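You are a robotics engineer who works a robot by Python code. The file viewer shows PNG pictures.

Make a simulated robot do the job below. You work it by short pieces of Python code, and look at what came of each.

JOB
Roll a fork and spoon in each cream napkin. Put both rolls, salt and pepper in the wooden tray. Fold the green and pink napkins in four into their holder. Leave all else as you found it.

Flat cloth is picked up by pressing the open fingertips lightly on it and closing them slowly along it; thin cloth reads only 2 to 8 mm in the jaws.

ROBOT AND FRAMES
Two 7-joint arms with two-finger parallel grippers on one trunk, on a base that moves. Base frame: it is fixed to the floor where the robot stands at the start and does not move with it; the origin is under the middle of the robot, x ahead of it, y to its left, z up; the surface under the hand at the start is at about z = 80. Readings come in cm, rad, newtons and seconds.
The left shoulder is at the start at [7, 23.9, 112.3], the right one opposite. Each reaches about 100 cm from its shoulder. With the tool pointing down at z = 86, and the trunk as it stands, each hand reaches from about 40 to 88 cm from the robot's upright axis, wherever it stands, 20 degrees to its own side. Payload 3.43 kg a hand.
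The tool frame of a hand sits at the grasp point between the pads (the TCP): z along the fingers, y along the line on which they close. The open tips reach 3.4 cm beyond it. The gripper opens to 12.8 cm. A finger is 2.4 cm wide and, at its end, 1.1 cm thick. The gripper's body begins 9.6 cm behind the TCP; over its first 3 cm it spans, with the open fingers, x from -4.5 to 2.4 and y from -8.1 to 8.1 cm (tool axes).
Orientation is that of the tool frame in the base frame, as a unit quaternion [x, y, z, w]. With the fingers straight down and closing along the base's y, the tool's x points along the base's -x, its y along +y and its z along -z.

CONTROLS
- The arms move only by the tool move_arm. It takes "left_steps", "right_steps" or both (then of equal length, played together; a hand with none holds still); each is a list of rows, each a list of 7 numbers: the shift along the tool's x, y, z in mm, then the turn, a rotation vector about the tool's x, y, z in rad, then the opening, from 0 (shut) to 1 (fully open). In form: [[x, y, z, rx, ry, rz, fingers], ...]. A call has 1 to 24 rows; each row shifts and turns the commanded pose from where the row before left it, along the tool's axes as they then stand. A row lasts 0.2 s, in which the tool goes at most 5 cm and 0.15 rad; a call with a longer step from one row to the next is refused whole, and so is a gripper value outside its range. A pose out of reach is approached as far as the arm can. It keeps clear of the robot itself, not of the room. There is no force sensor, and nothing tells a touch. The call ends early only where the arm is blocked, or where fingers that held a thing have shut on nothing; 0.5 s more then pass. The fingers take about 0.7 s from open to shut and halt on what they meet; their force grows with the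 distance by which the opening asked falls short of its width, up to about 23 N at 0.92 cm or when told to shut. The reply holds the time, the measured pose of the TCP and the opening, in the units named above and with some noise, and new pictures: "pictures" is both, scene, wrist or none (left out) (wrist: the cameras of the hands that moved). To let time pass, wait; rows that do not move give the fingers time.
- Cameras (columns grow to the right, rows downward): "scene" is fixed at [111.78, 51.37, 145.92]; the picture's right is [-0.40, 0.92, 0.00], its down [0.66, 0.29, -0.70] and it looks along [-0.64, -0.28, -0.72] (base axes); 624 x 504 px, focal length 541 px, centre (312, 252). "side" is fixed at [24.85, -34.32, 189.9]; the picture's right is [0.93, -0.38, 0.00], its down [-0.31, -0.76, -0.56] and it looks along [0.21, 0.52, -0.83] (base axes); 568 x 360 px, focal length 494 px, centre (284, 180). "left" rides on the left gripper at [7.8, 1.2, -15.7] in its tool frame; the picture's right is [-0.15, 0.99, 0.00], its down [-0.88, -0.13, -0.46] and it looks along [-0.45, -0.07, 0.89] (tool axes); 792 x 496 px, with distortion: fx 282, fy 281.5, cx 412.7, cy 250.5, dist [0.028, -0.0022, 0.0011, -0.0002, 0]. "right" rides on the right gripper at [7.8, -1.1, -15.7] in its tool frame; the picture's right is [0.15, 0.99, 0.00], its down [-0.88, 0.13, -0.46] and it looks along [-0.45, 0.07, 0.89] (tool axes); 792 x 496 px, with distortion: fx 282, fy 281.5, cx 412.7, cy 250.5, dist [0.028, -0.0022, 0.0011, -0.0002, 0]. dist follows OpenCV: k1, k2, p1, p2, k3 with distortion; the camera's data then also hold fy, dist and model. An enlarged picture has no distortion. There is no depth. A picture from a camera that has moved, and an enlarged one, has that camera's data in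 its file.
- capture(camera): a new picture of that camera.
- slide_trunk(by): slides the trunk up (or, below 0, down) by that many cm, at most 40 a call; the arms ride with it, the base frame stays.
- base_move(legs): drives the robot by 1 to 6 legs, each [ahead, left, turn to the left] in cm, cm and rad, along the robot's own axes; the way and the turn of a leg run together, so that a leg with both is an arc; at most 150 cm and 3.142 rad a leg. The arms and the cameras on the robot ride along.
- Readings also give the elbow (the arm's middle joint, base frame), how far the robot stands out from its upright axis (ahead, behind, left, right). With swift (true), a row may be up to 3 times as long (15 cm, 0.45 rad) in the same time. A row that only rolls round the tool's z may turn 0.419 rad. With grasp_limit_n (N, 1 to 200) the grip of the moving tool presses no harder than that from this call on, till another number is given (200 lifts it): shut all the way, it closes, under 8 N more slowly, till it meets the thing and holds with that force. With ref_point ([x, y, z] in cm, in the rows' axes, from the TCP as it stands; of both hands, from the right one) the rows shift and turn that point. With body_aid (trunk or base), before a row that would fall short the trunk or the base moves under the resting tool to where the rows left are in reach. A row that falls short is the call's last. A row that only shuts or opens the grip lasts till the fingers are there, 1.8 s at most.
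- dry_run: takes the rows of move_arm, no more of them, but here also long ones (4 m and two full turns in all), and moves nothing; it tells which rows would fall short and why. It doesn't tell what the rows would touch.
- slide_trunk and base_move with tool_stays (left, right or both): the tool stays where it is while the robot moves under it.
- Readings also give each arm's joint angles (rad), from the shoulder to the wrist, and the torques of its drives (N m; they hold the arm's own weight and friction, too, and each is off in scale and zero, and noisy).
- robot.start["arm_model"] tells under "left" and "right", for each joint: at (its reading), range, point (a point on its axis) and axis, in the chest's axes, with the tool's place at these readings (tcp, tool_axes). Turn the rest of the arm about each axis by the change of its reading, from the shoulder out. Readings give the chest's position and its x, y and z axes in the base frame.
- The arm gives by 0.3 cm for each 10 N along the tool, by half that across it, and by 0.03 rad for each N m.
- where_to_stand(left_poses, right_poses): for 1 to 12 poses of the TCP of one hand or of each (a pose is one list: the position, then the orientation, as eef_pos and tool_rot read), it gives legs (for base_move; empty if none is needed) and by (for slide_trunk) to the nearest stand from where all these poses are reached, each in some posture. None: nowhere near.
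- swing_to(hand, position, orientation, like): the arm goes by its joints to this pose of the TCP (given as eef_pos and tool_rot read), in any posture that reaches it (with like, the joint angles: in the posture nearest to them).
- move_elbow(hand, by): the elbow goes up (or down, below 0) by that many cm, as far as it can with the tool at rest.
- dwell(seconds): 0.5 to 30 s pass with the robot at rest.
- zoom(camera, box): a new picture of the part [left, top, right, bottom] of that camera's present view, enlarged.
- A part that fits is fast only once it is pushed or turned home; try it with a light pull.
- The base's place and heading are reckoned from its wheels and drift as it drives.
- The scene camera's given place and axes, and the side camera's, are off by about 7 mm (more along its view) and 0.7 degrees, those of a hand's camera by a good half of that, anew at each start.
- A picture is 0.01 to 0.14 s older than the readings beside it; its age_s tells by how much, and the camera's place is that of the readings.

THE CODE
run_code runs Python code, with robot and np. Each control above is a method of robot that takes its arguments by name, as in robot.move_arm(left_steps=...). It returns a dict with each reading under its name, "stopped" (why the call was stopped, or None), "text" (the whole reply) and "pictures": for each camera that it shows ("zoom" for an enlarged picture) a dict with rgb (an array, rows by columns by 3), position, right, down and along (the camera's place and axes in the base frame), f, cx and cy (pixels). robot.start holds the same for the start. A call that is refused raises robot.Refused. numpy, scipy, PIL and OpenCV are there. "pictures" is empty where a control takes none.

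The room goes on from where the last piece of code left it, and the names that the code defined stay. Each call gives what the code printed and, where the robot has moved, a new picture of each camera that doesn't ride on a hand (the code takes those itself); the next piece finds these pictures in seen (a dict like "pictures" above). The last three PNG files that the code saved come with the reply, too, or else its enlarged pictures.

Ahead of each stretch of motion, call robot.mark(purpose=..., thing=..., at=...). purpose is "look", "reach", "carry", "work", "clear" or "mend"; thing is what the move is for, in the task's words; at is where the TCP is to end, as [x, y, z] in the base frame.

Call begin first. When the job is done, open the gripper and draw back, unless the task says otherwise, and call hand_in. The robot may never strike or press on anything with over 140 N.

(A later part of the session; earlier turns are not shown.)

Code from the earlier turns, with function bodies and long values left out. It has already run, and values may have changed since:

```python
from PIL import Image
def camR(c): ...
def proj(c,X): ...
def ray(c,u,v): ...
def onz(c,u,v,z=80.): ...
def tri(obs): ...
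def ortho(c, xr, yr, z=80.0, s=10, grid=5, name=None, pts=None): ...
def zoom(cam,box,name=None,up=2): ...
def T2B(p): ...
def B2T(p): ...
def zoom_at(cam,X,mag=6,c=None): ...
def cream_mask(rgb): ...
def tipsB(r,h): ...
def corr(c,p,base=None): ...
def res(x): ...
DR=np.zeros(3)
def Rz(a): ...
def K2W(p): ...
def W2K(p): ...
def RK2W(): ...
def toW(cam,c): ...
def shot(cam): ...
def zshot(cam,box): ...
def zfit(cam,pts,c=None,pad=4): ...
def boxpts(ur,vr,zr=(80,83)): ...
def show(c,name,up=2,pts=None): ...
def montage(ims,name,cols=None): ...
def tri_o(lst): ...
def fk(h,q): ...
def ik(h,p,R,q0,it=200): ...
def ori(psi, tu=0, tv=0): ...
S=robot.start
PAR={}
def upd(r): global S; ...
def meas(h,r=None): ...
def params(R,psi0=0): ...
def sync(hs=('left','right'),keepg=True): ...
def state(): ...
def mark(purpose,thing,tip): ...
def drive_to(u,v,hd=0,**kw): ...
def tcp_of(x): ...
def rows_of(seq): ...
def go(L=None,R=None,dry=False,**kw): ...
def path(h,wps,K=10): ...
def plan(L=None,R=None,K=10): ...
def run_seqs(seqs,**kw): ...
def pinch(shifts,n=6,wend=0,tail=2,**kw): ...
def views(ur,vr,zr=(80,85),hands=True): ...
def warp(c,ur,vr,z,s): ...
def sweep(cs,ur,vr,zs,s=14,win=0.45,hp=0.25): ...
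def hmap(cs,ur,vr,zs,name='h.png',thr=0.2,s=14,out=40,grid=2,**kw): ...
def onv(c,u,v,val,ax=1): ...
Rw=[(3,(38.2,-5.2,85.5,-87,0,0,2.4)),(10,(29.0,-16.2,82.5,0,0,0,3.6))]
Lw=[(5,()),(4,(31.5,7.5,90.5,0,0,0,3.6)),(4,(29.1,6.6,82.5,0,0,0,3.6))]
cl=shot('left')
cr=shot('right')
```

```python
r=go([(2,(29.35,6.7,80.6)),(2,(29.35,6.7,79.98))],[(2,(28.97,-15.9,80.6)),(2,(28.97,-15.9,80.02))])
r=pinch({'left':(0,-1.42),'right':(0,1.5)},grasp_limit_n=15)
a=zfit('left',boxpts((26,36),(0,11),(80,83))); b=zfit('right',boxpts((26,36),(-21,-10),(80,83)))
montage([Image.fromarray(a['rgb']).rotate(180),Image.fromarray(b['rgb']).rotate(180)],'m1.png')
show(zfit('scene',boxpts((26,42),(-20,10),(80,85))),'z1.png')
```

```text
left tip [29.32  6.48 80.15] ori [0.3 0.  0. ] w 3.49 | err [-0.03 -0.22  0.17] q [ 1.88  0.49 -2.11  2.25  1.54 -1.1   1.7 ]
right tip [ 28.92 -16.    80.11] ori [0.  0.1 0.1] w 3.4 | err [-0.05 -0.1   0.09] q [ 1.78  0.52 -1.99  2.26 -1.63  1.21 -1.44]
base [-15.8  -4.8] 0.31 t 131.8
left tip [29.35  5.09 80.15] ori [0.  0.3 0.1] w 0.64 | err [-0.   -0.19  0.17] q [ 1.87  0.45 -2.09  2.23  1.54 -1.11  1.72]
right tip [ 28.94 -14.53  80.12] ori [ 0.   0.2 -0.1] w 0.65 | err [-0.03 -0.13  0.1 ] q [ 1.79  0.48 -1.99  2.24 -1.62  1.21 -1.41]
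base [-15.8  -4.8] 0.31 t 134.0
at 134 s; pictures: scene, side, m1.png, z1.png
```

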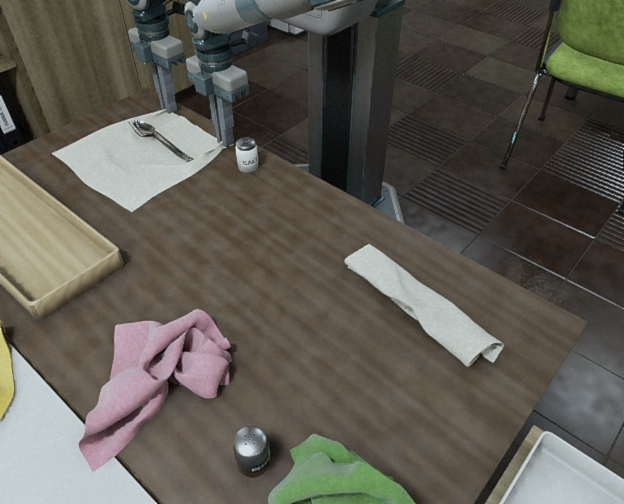

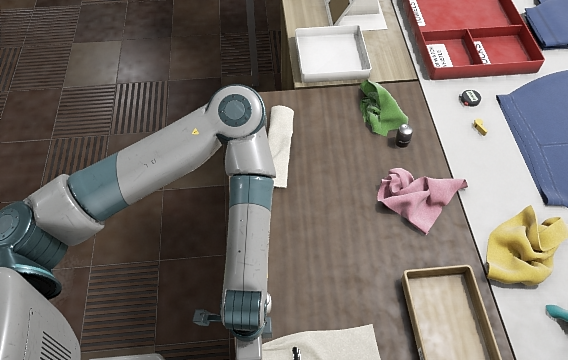

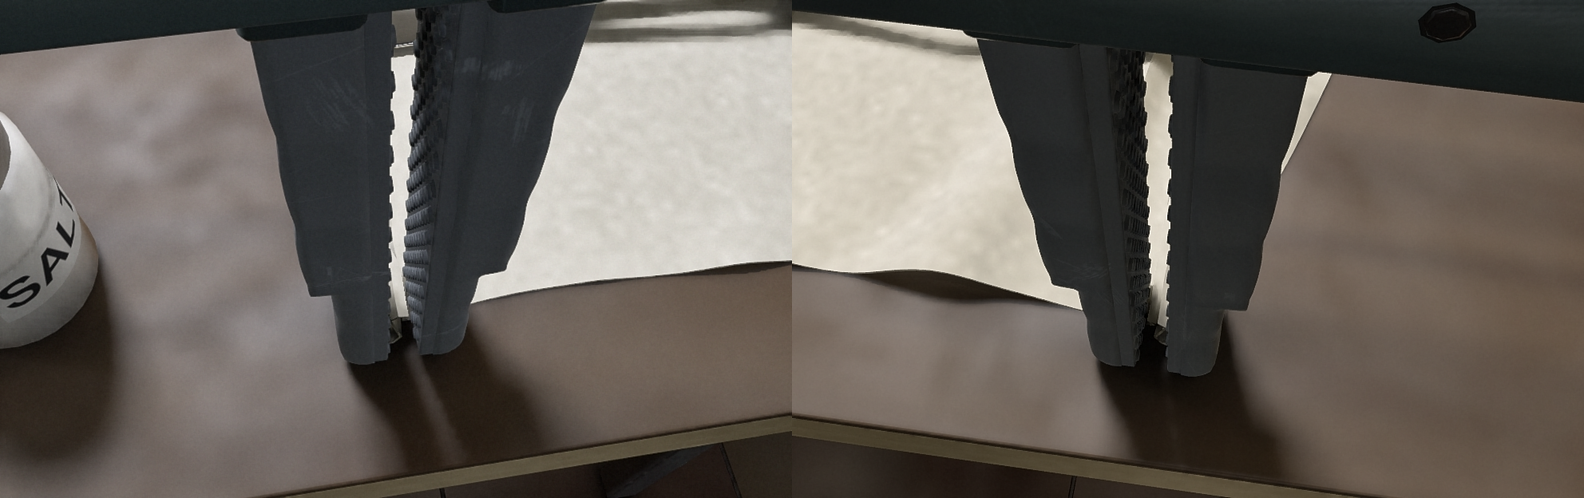

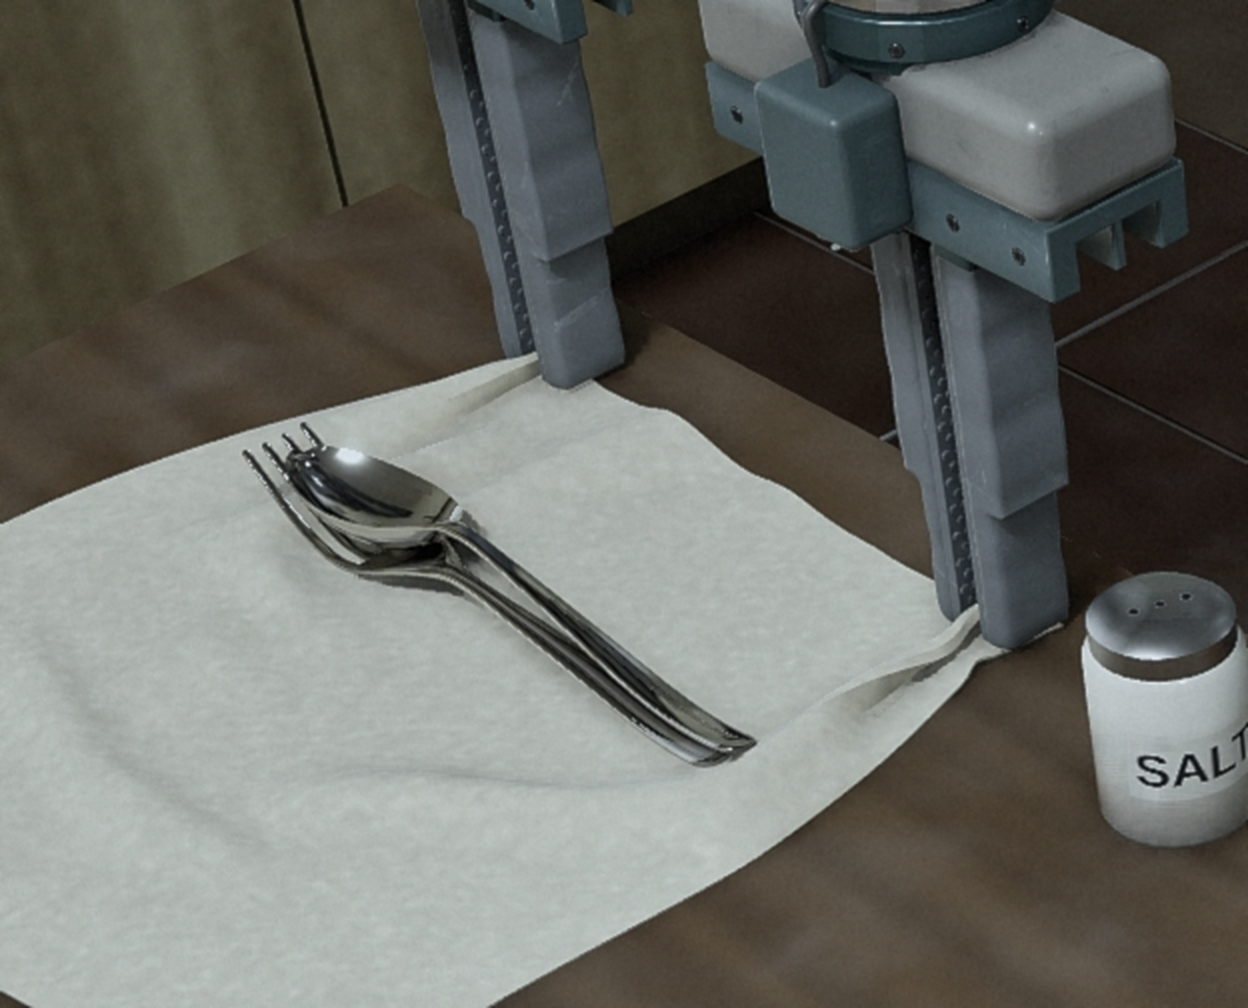

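```python
mark('work','cream napkin',(42,-5,82))
Lw=[(4,(31.3,5.4,83.8,0,-8,0,0)),(4,(35.8,5.5,86.3,0,-25,0,0)),(4,(40.6,5.5,84.8,0,-42,0,0)),(3,(42.9,5.5,81.7,0,-48,0,0))]
Rw=[(4,(31.0,-14.5,83.8,0,-8,0,0)),(4,(35.5,-14.6,86.3,0,-25,0,0)),(4,(39.9,-14.7,84.9,0,-42,0,0)),(3,(41.7,-14.7,82.3,0,-48,0,0))]
s=go(Lw,Rw,dry=True); r=go(Lw,Rw)
def two(ur,vr,z=81,s=36,name='m1.png',cams_=('left','right')):
    cs=[zfit(c,boxpts(ur,vr)) for c in cams_]
    montage([ortho(c,ur,vr,z=z,s=s,grid=2) for c in cs],name,1); return cs
cs=two((32,48),(-22,12))
```

```text
left rows 15 max step 16.2 0.083
right rows 15 max step 16.2 0.083
every row is in reach
left tip [42.83  5.3  81.69] ori [ -0.2 -48.    0.1] w 0.62 | err [-0.07 -0.2  -0.01] q [ 1.54  0.13 -1.98  0.78  2.33 -1.95  0.64]
right tip [ 41.61 -14.83  82.21] ori [ -0.6 -47.8   0.8] w 0.65 | err [-0.09 -0.13 -0.09] q [ 1.52  0.18 -1.88  0.9  -0.86  1.93 -2.41]
base [-15.8  -4.8] 0.31 t 137.6
at 138 s; pictures: scene, side, m1.png
```

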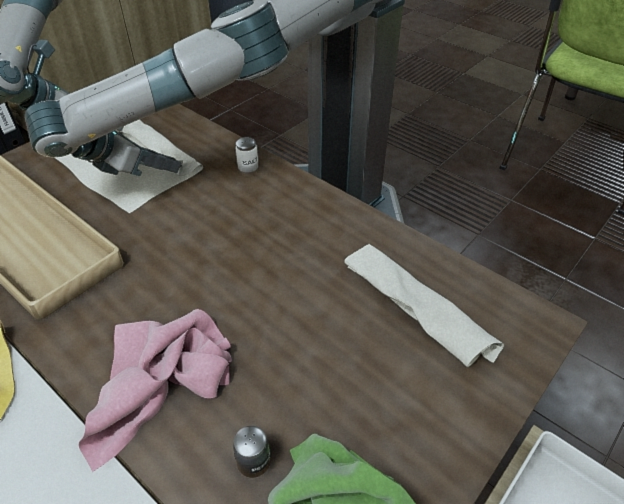

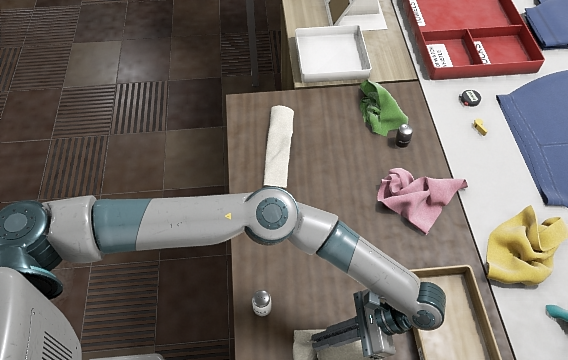

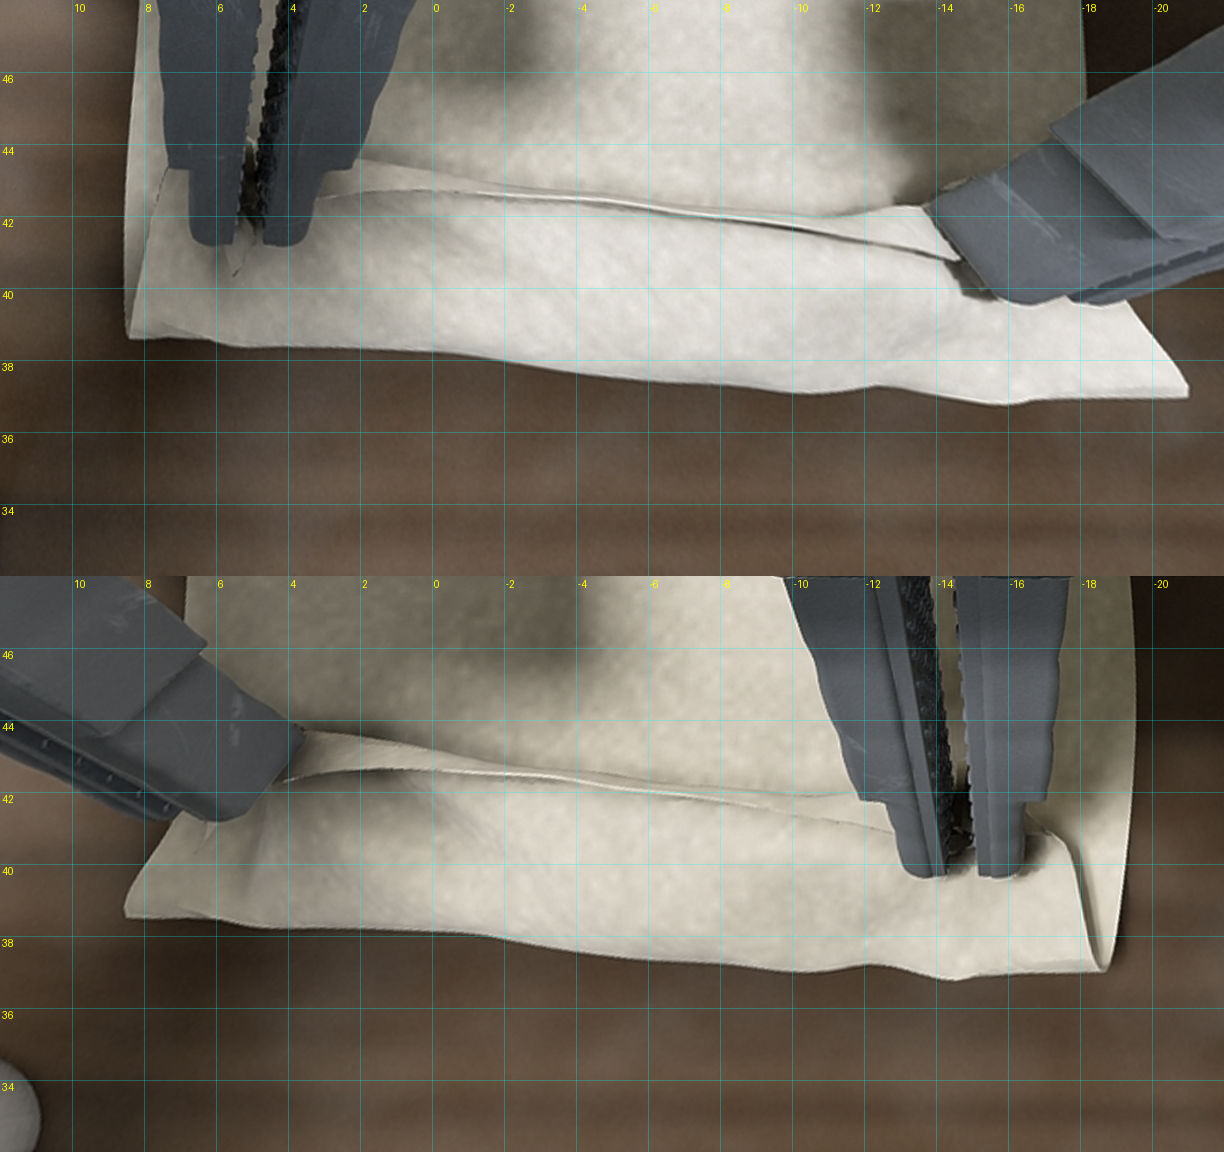

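```python
r=go([(3,(43.0,6.6,81.7,0,-48,0,3.2)),(1,())],[(3,(41.8,-15.8,82.3,0,-47,0,3.2)),(1,())])
mark('reach','cream napkin',(56.4,-5,80.1))
r=go([(3,(45.6,6.6,83.9,0,-42,0,3.4)),(4,(52,6.3,85.5,0,-16,0,3.6)),(4,(56.4,6.15,82.3,0,0,0,3.6))],[(3,(44.5,-15.9,84.4,0,-42,0,3.4)),(4,(51.5,-16.1,85.5,0,-16,0,3.6)),(4,(56.25,-16.3,82.3,0,0,0,3.6))])
cl=shot('left'); cr=shot('right')
montage([ortho(cl,(46,62),(-4,14),z=80.1,s=36,grid=2),ortho(cr,(46,62),(-24,-6),z=80.1,s=36,grid=2)],'m2.png')
show(zfit('scene',boxpts((35,48),(-20,10),(80,84))),'z1.png')
cs=two((34,50),(-22,12))
```

```text
left tip [43.01  6.39 81.66] ori [ -0.2 -48.1   0.1] w 3.22 | err [ 0.01 -0.21 -0.04] q [ 1.54  0.14 -1.98  0.78  2.32 -1.96  0.62]
right tip [ 41.8  -15.97  82.16] ori [ -0.4 -47.    0.5] w 3.25 | err [-0.   -0.17 -0.14] q [ 1.53  0.21 -1.88  0.92 -0.88  1.92 -2.42]
base [-15.8  -4.8] 0.31 t 138.8
left tip [56.41  5.89 82.34] ori [-0.1  0.  -0.1] w 3.52 | err [ 0.01 -0.26  0.04] q [ 1.77  0.3  -2.04  1.27  1.89 -1.24  0.87]
right tip [ 56.17 -16.52  82.21] ori [-0.1 -0.1 -0. ] w 3.55 | err [-0.08 -0.22 -0.09] q [ 1.73  0.33 -1.96  1.28 -1.32  1.3  -2.25]
base [-15.8  -4.8] 0.31 t 141.4
at 141 s; pictures: scene, side, m2.png, z1.png, m1.png
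```

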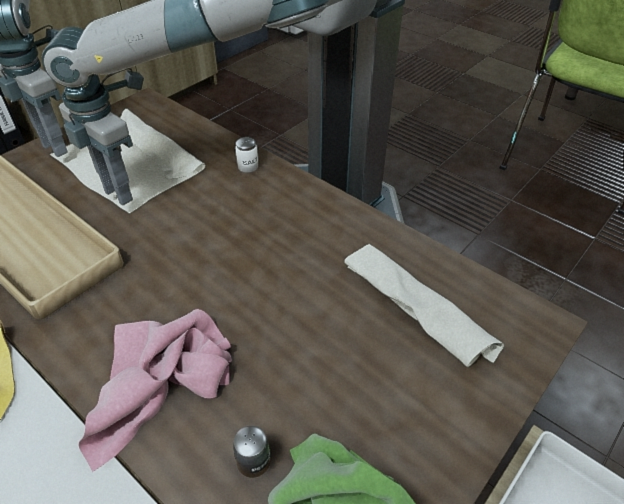

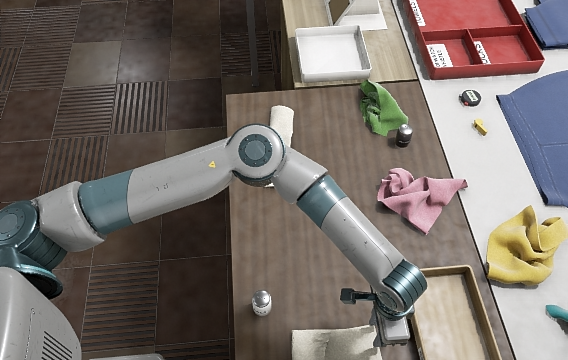

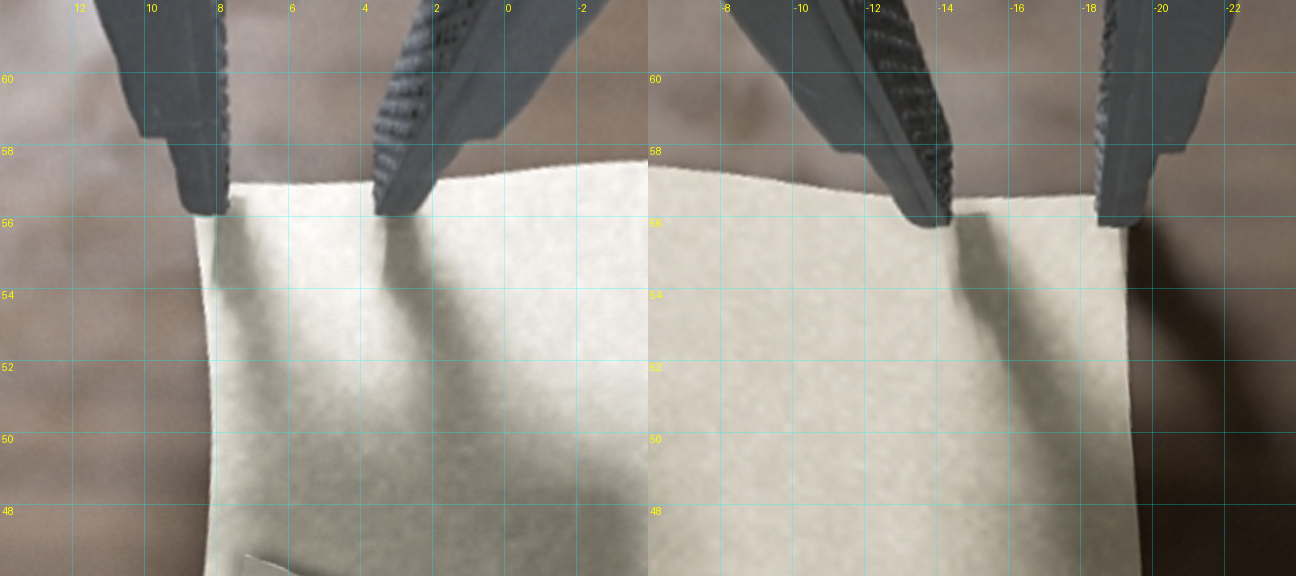

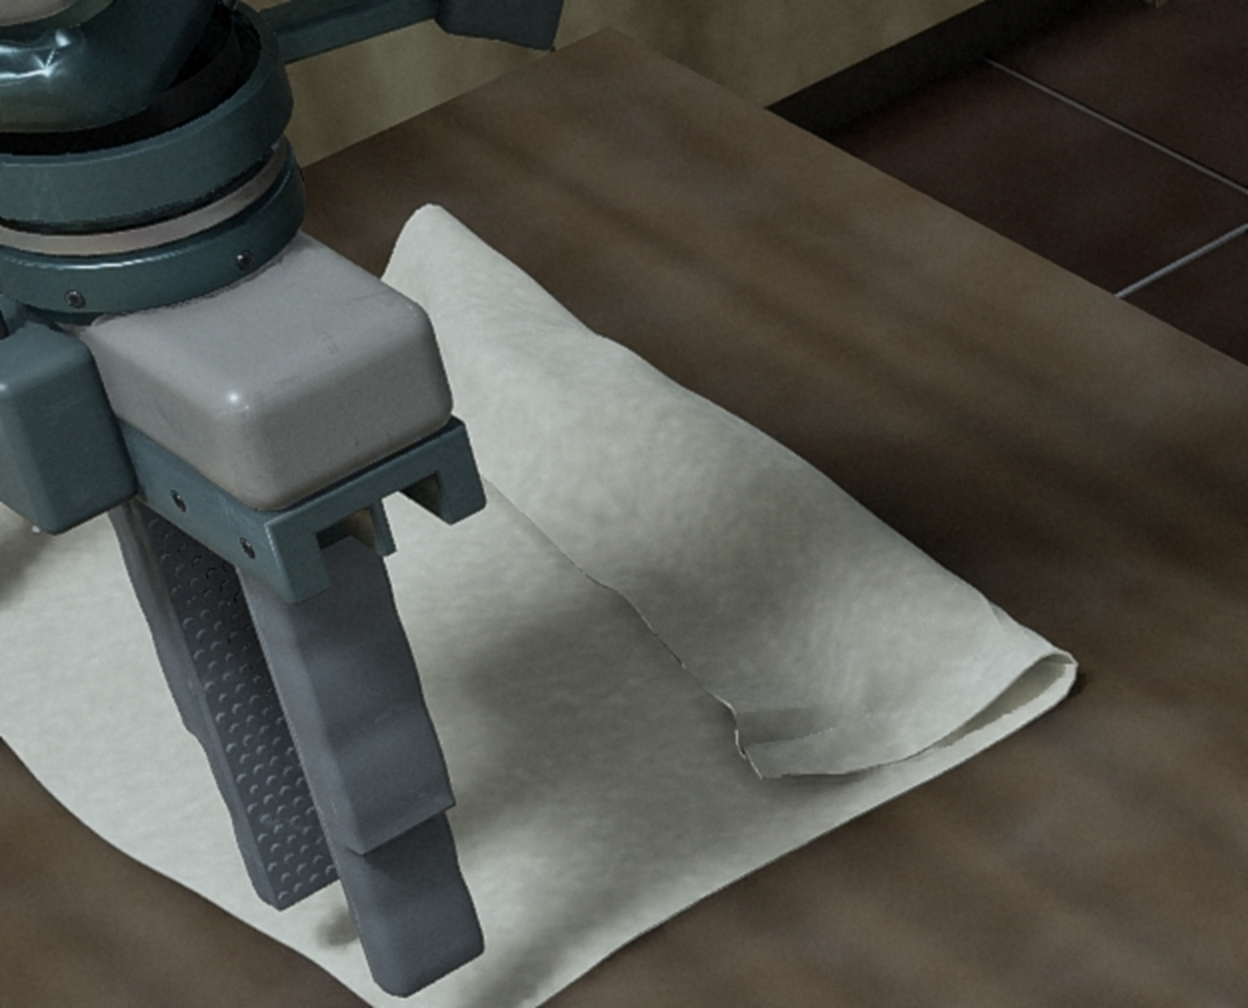

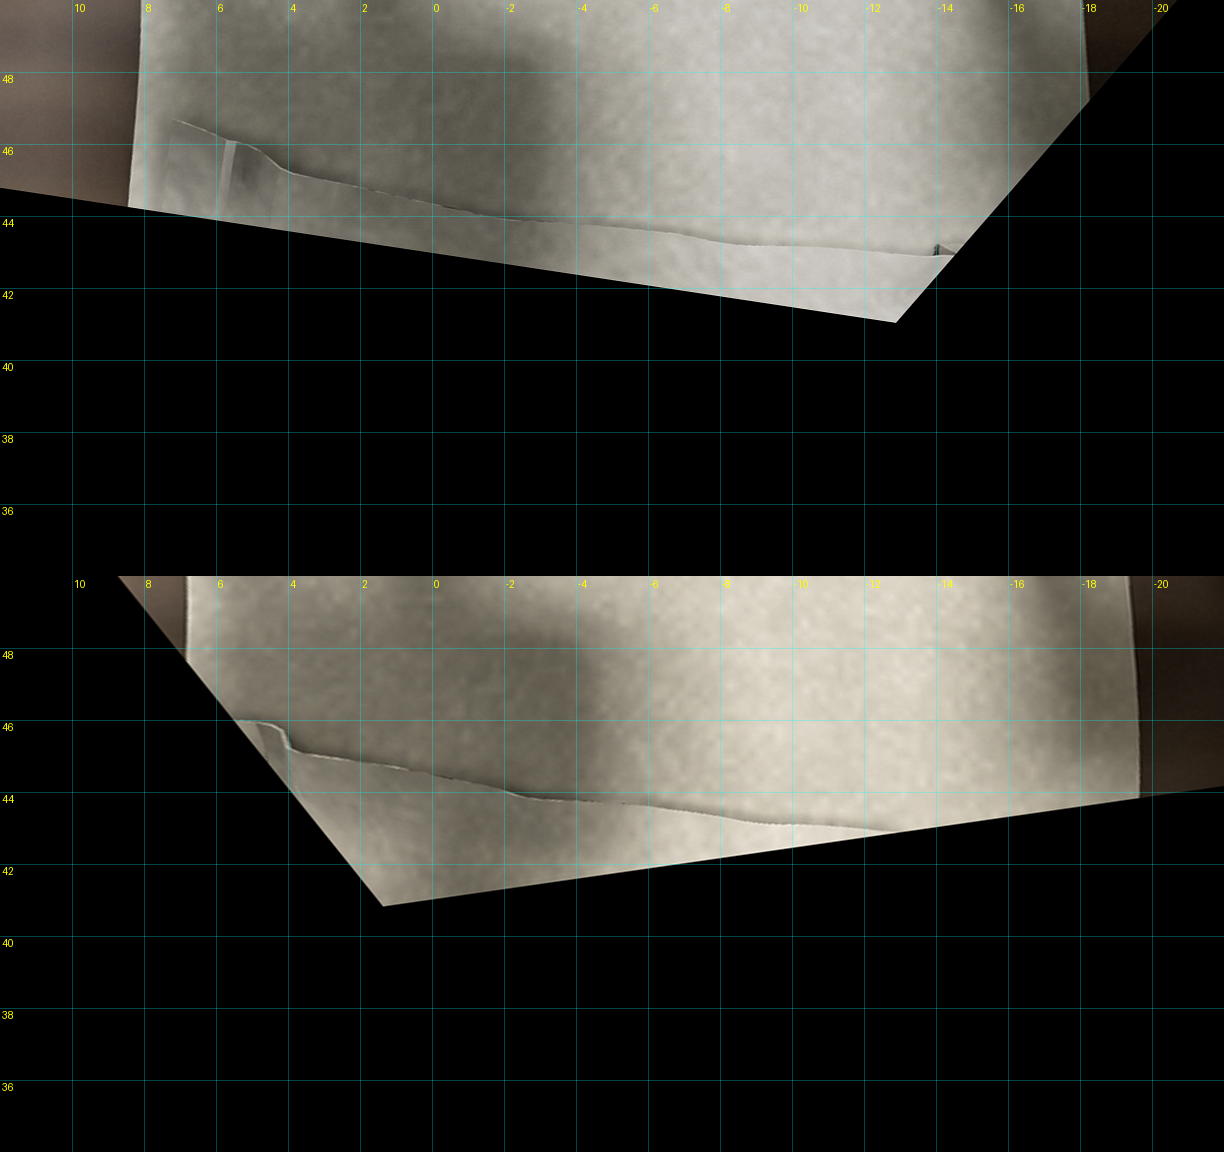

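```python
r=go([(2,(56.65,6.25,80.6)),(2,(56.65,6.25,79.95))],[(2,(56.35,-16.3,80.6)),(2,(56.35,-16.3,80.02))])
r=pinch({'left':(0,-1.42),'right':(0,1.42)})
if min(S['left_gripper_width'],S['right_gripper_width'])>0.15:
    mark('work','cream napkin',(32,-5,82.2))
    Lw=[(4,(53.5,5.0,85.8,0,5,0,0)),(4,(46.5,5.1,90.3,0,14,0,0)),(4,(39.5,5.2,89.8,0,22,0,0)),(4,(34.6,5.2,86,0,26,0,0)),(4,(31.8,5.2,82.2,0,26,0,0))]
    Rw=[(4,(53.2,-14.95,85.8,0,5,0,0)),(4,(46.3,-14.95,90.3,0,14,0,0)),(4,(39.5,-15,89.8,0,22,0,0)),(4,(34.8,-15,86,0,26,0,0)),(4,(32.0,-15,82.4,0,26,0,0))]
    s=go(Lw,Rw,dry=True); r=go(Lw,Rw)
    views((29,45),(-20,10),(80,85))
```

```text
left tip [56.59  6.   80.17] ori [-0.1  0.  -0.1] w 3.52 | err [-0.06 -0.25  0.22] q [ 1.75  0.28 -2.06  1.25  1.89 -1.21  0.86]
right tip [ 56.29 -16.5   80.1 ] ori [-0.1 -0.1 -0. ] w 3.55 | err [-0.06 -0.2   0.08] q [ 1.7   0.32 -1.96  1.27 -1.34  1.27 -2.25]
base [-15.8  -4.8] 0.31 t 142.4
left tip [56.68  4.66 80.16] ori [-0.1  0.1  0.1] w 0.64 | err [ 0.03 -0.17  0.21] q [ 1.74  0.26 -2.05  1.23  1.88 -1.22  0.87]
right tip [ 56.32 -15.05  80.09] ori [ 0.   0.  -0.1] w 0.62 | err [-0.03 -0.17  0.07] q [ 1.7   0.3  -1.96  1.25 -1.34  1.28 -2.24]
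base [-15.8  -4.8] 0.31 t 144.7
left rows 20 max step 24.1 0.043
right rows 20 max step 23.9 0.043
every row is in reach
left tip [31.76  4.91 82.18] ori [ 0.  25.9  0. ] w 0.64 | err [-0.04 -0.29 -0.02] q [ 1.94  0.34 -2.2   2.49  0.98 -1.26  2.27]
right tip [ 31.94 -15.19  82.34] ori [-0.1 25.7 -0. ] w 0.62 | err [-0.06 -0.19 -0.06] q [ 1.86  0.41 -2.1   2.49 -2.15  1.36 -0.95]
base [-15.8  -4.8] 0.31 t 149.2
at 149 s; pictures: scene, side, z1.png, z2.png, z3.png
```

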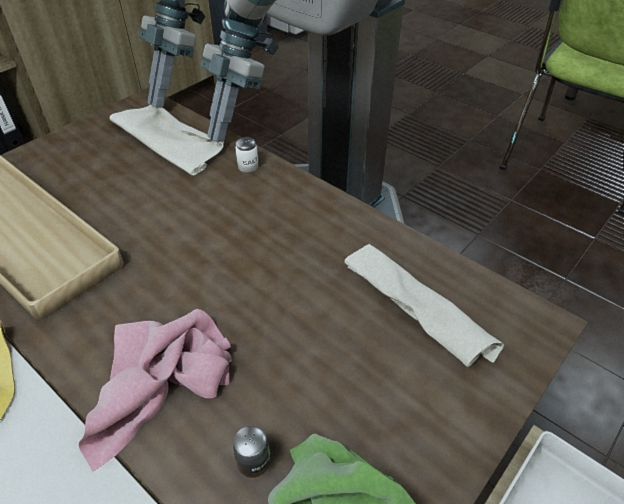

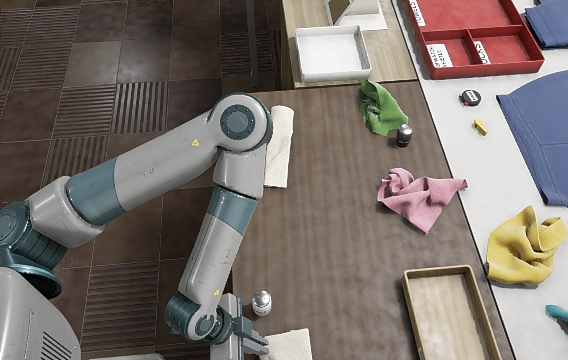

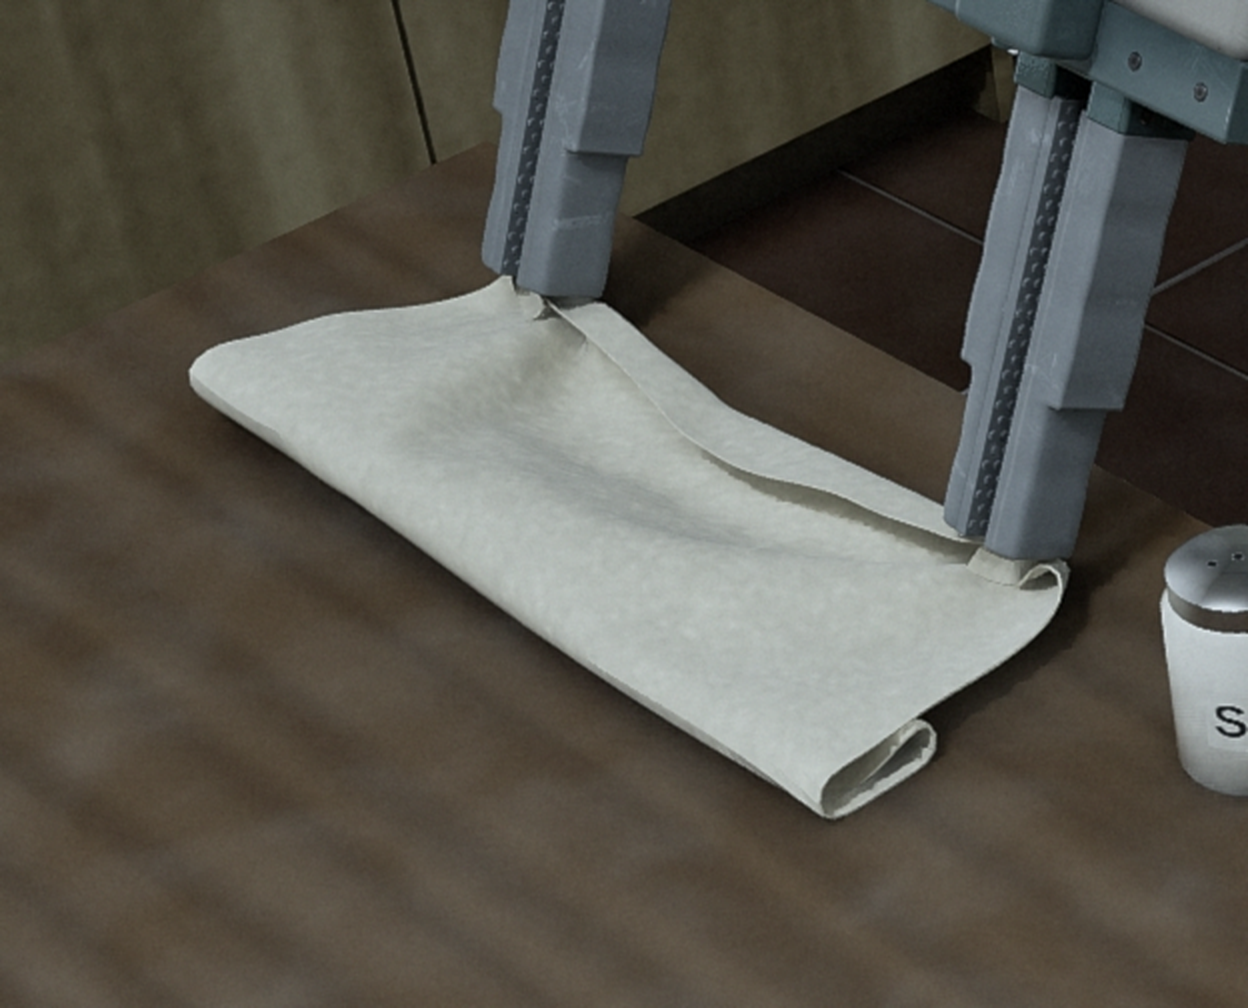

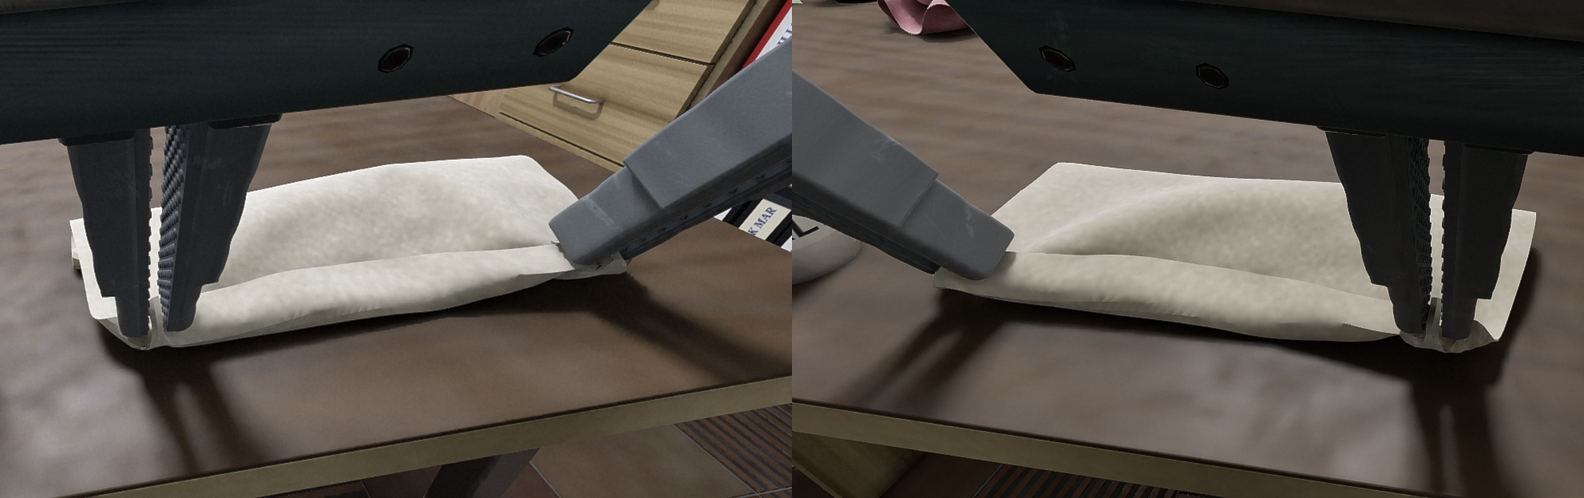

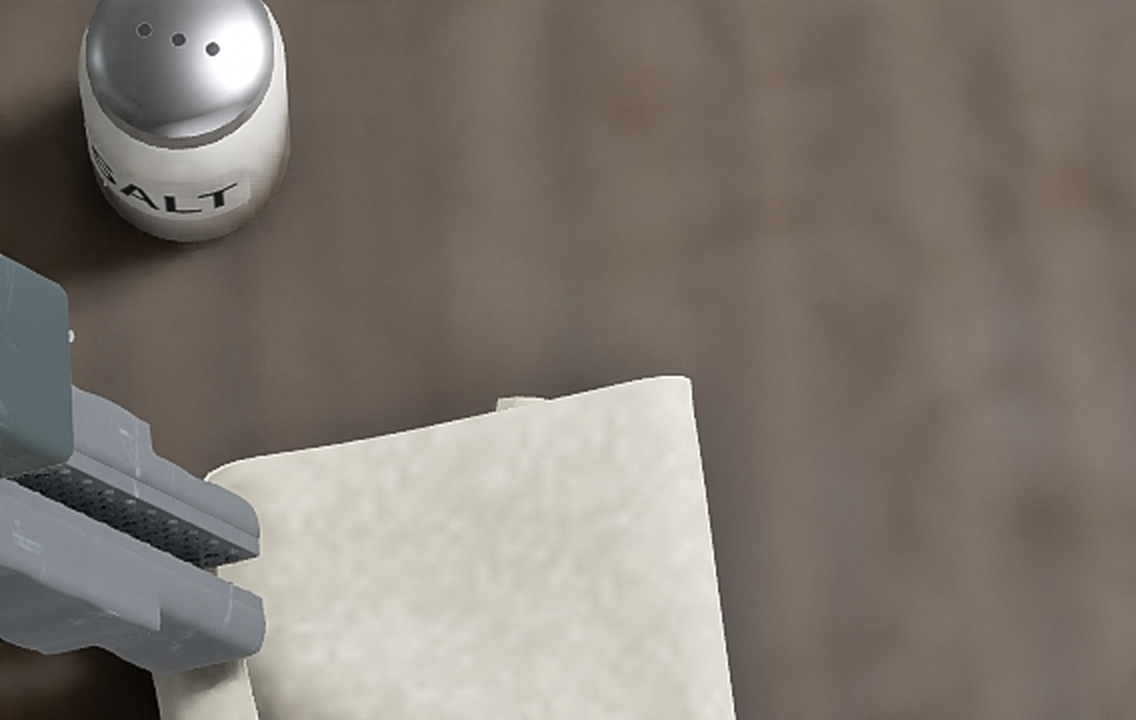

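```python
mark('clear','cream napkin',(33.5,-5,84.5))
r=go([(3,(31.8,6.2,82.5,0,24,0,3.2)),(4,(33.6,5.0,84.6,0,8,0,5.4))],[(3,(32.0,-16.0,82.7,0,24,0,3.2)),(4,(33.6,-14.7,84.8,0,8,0,5.4))])
cs=two((26,44),(-22,12),z=80.6,s=26,cams_=('left','right','scene')); show(cs[2],'z1.png')
```

```text
left tip [33.51  4.75 84.59] ori [-0.1  7.8 -0.1] w 5.42 | err [-0.09 -0.25 -0.01] q [ 2.04  0.41 -2.17  2.22  1.54 -1.02  1.73]
right tip [ 33.49 -14.82  84.75] ori [-0.   7.9  0.2] w 5.41 | err [-0.11 -0.12 -0.05] q [ 1.94  0.48 -2.04  2.23 -1.63  1.16 -1.42]
base [-15.8  -4.8] 0.31 t 151.2
at 151 s; pictures: scene, side, m1.png, z1.png
```

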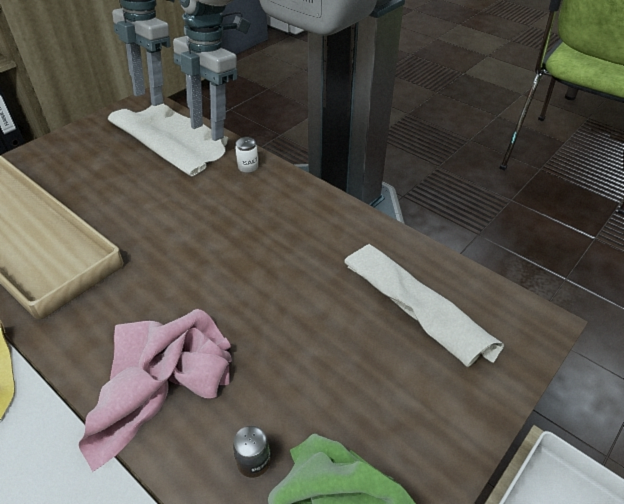

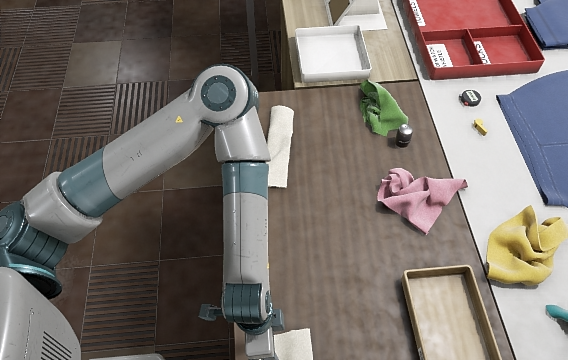

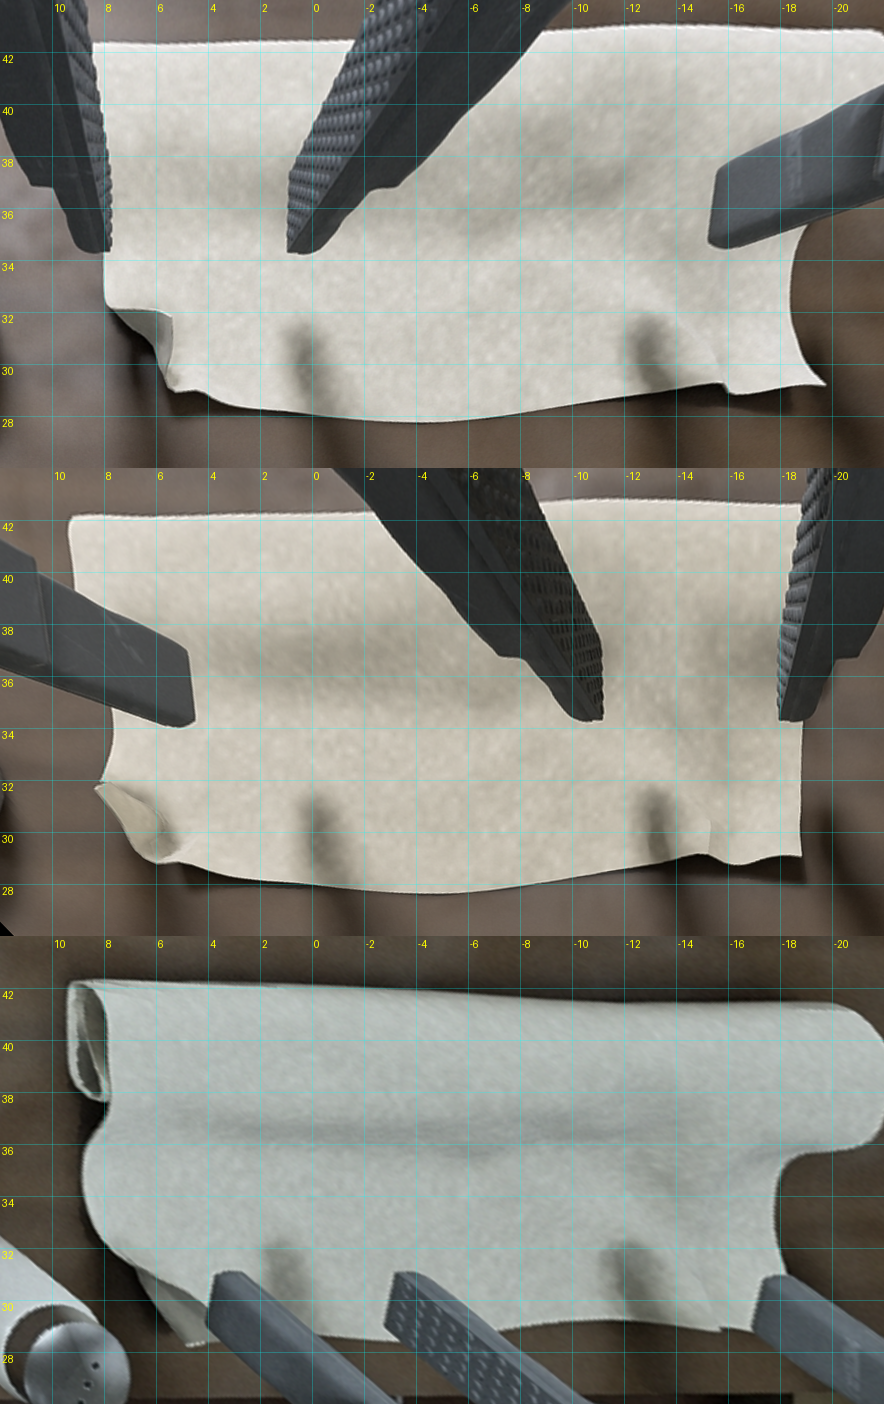

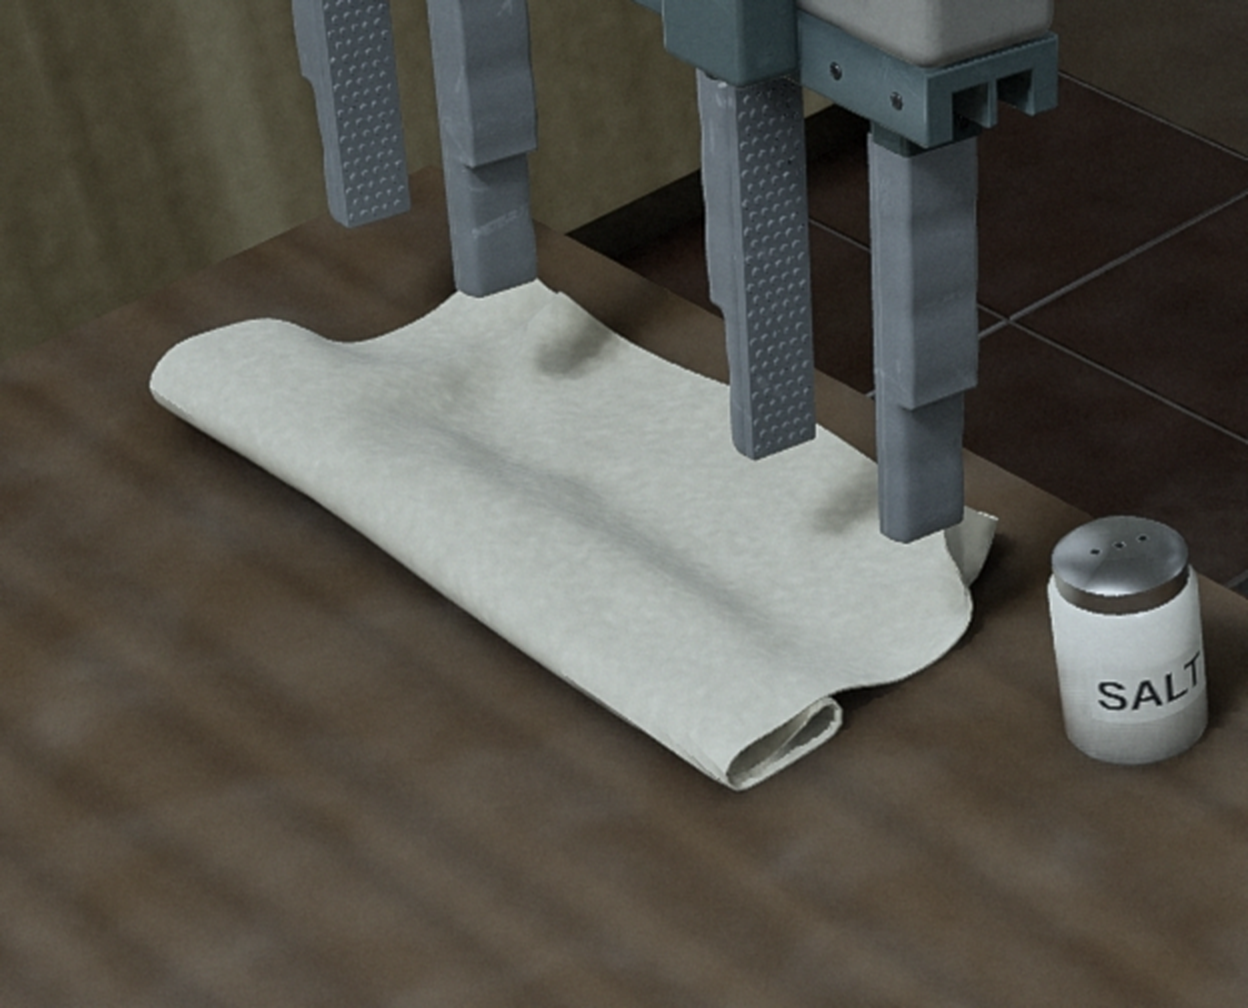

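```python
mark('reach','cream napkin',(39.3,-4,80.5))
Lw=[(12,(39.5,3.2,85.5,-90,0,-6,6.6)),(4,(39.5,3.0,80.55))]
Rw=[(4,(35.5,-17,86,-28,4,2,6)),(8,(39.2,-12.0,85.5,-90,0,6,6.8)),(4,(39.2,-11.4,80.6))]
s=go(Lw,Rw,dry=True)
def hand_pts(x):
    p,R=tcp_of(x); B=[]
    def box(xr,yr,zr):
        return np.array([(a,b,c) for a in np.linspace(*xr,4) for b in np.linspace(*yr,9) for c in np.linspace(*zr,4)])
    w=x[6]/2
    B=[box((-2.4,2.4),(-8.1,8.1),(-15,-9.6)),box((-5,-2),(-2,2),(-14,-9.6)),box((-4.5,4.5),(-4.5,4.5),(-28,-15)),box((5,10.8),(-3,3),(-20,-15)),box((-1.2,1.2),(-w-1.9,w+1.9),(-9.6,3.4))]
    return np.vstack(B)@R.T+p
from scipy.spatial import cKDTree
def clearance(seqs):
    n=len(next(iter(seqs.values()))); out=[]
    for i in range(n):
        a=hand_pts(seqs['left'][i] if 'left' in seqs else PAR['left']); b=hand_pts(seqs['right'][i] if 'right' in seqs else PAR['right'])
        out.append(cKDTree(a).query(b)[0].min())
    return np.round(out,1)
print(clearance(s))
```

```text
left rows 19 max step 16.5 0.14
right rows 19 max step 16.4 0.14
every row is in reach
[3.5 4.  4.4 4.7 5.6 7.  8.3 8.1 7.3 6.9 5.6 5.2 4.7 4.4 4.  3.6 3.3 3.1
 3.  2.9]
at 151 s; pictures: scene, side
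```

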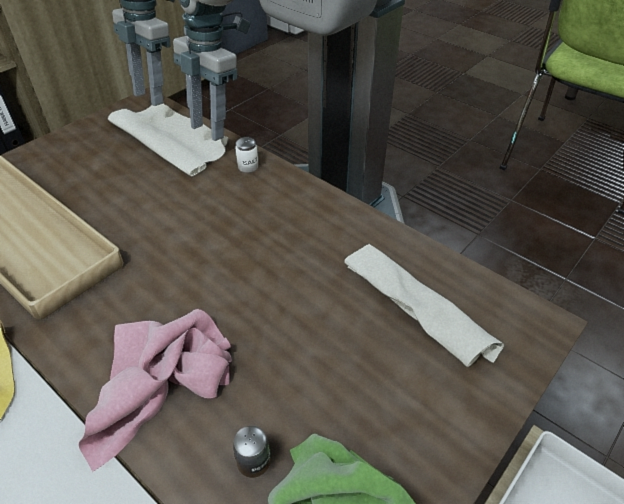

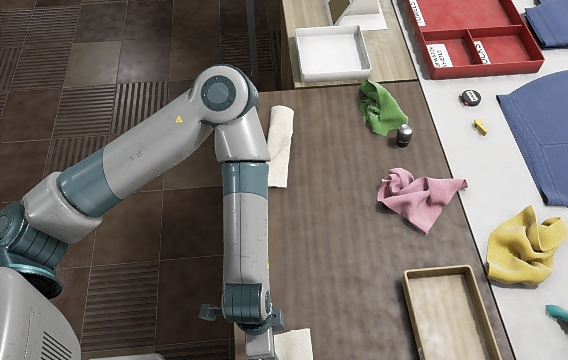

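```python
r=go(Lw,Rw)
r=go([(6,(39.7,3.0,80.55,-90,0,-6,1.8)),(1,[None]*6+[0]),(2,())],[(4,(39.5,-11.4,80.6,-90,0,6,3.8)),(2,[None]*6+[2.6]),(1,[None]*6+[0]),(2,())],grasp_limit_n=8)
show(zfit('scene',boxpts((27,45),(-20,10),(80,85))),'z1.png')
show(shot('right'),'z2.png'); show(shot('left'),'z3.png')
```

```text
left tip [39.41  2.77 80.54] ori [-89.9   0.2  -5.8] w 6.62 | err [-0.09 -0.23 -0.01] q [ 1.85  0.45 -2.08  1.93  1.7  -1.03 -0.19]
right tip [ 39.12 -11.53  80.58] ori [-90.1   0.1   6.1] w 6.91 | err [-0.08 -0.13 -0.02] q [ 1.84  0.43 -2.07  1.93 -1.44  1.03 -0.16]
base [-15.8  -4.8] 0.31 t 155.6
left tip [39.58  2.74 80.72] ori [-90.1  -0.4  -6.2] w 0.83 | err [-0.12 -0.26  0.17] q [ 1.84  0.45 -2.07  1.92  1.72 -1.04 -0.21]
right tip [ 39.46 -11.57  80.62] ori [-90.4  -0.1   6.2] w 2.63 | err [-0.04 -0.17  0.02] q [ 1.84  0.43 -2.06  1.91 -1.43  1.03 -0.18]
base [-15.8  -4.8] 0.31 t 174.0
at 174 s; pictures: scene, side, z1.png, z2.png, z3.png
```

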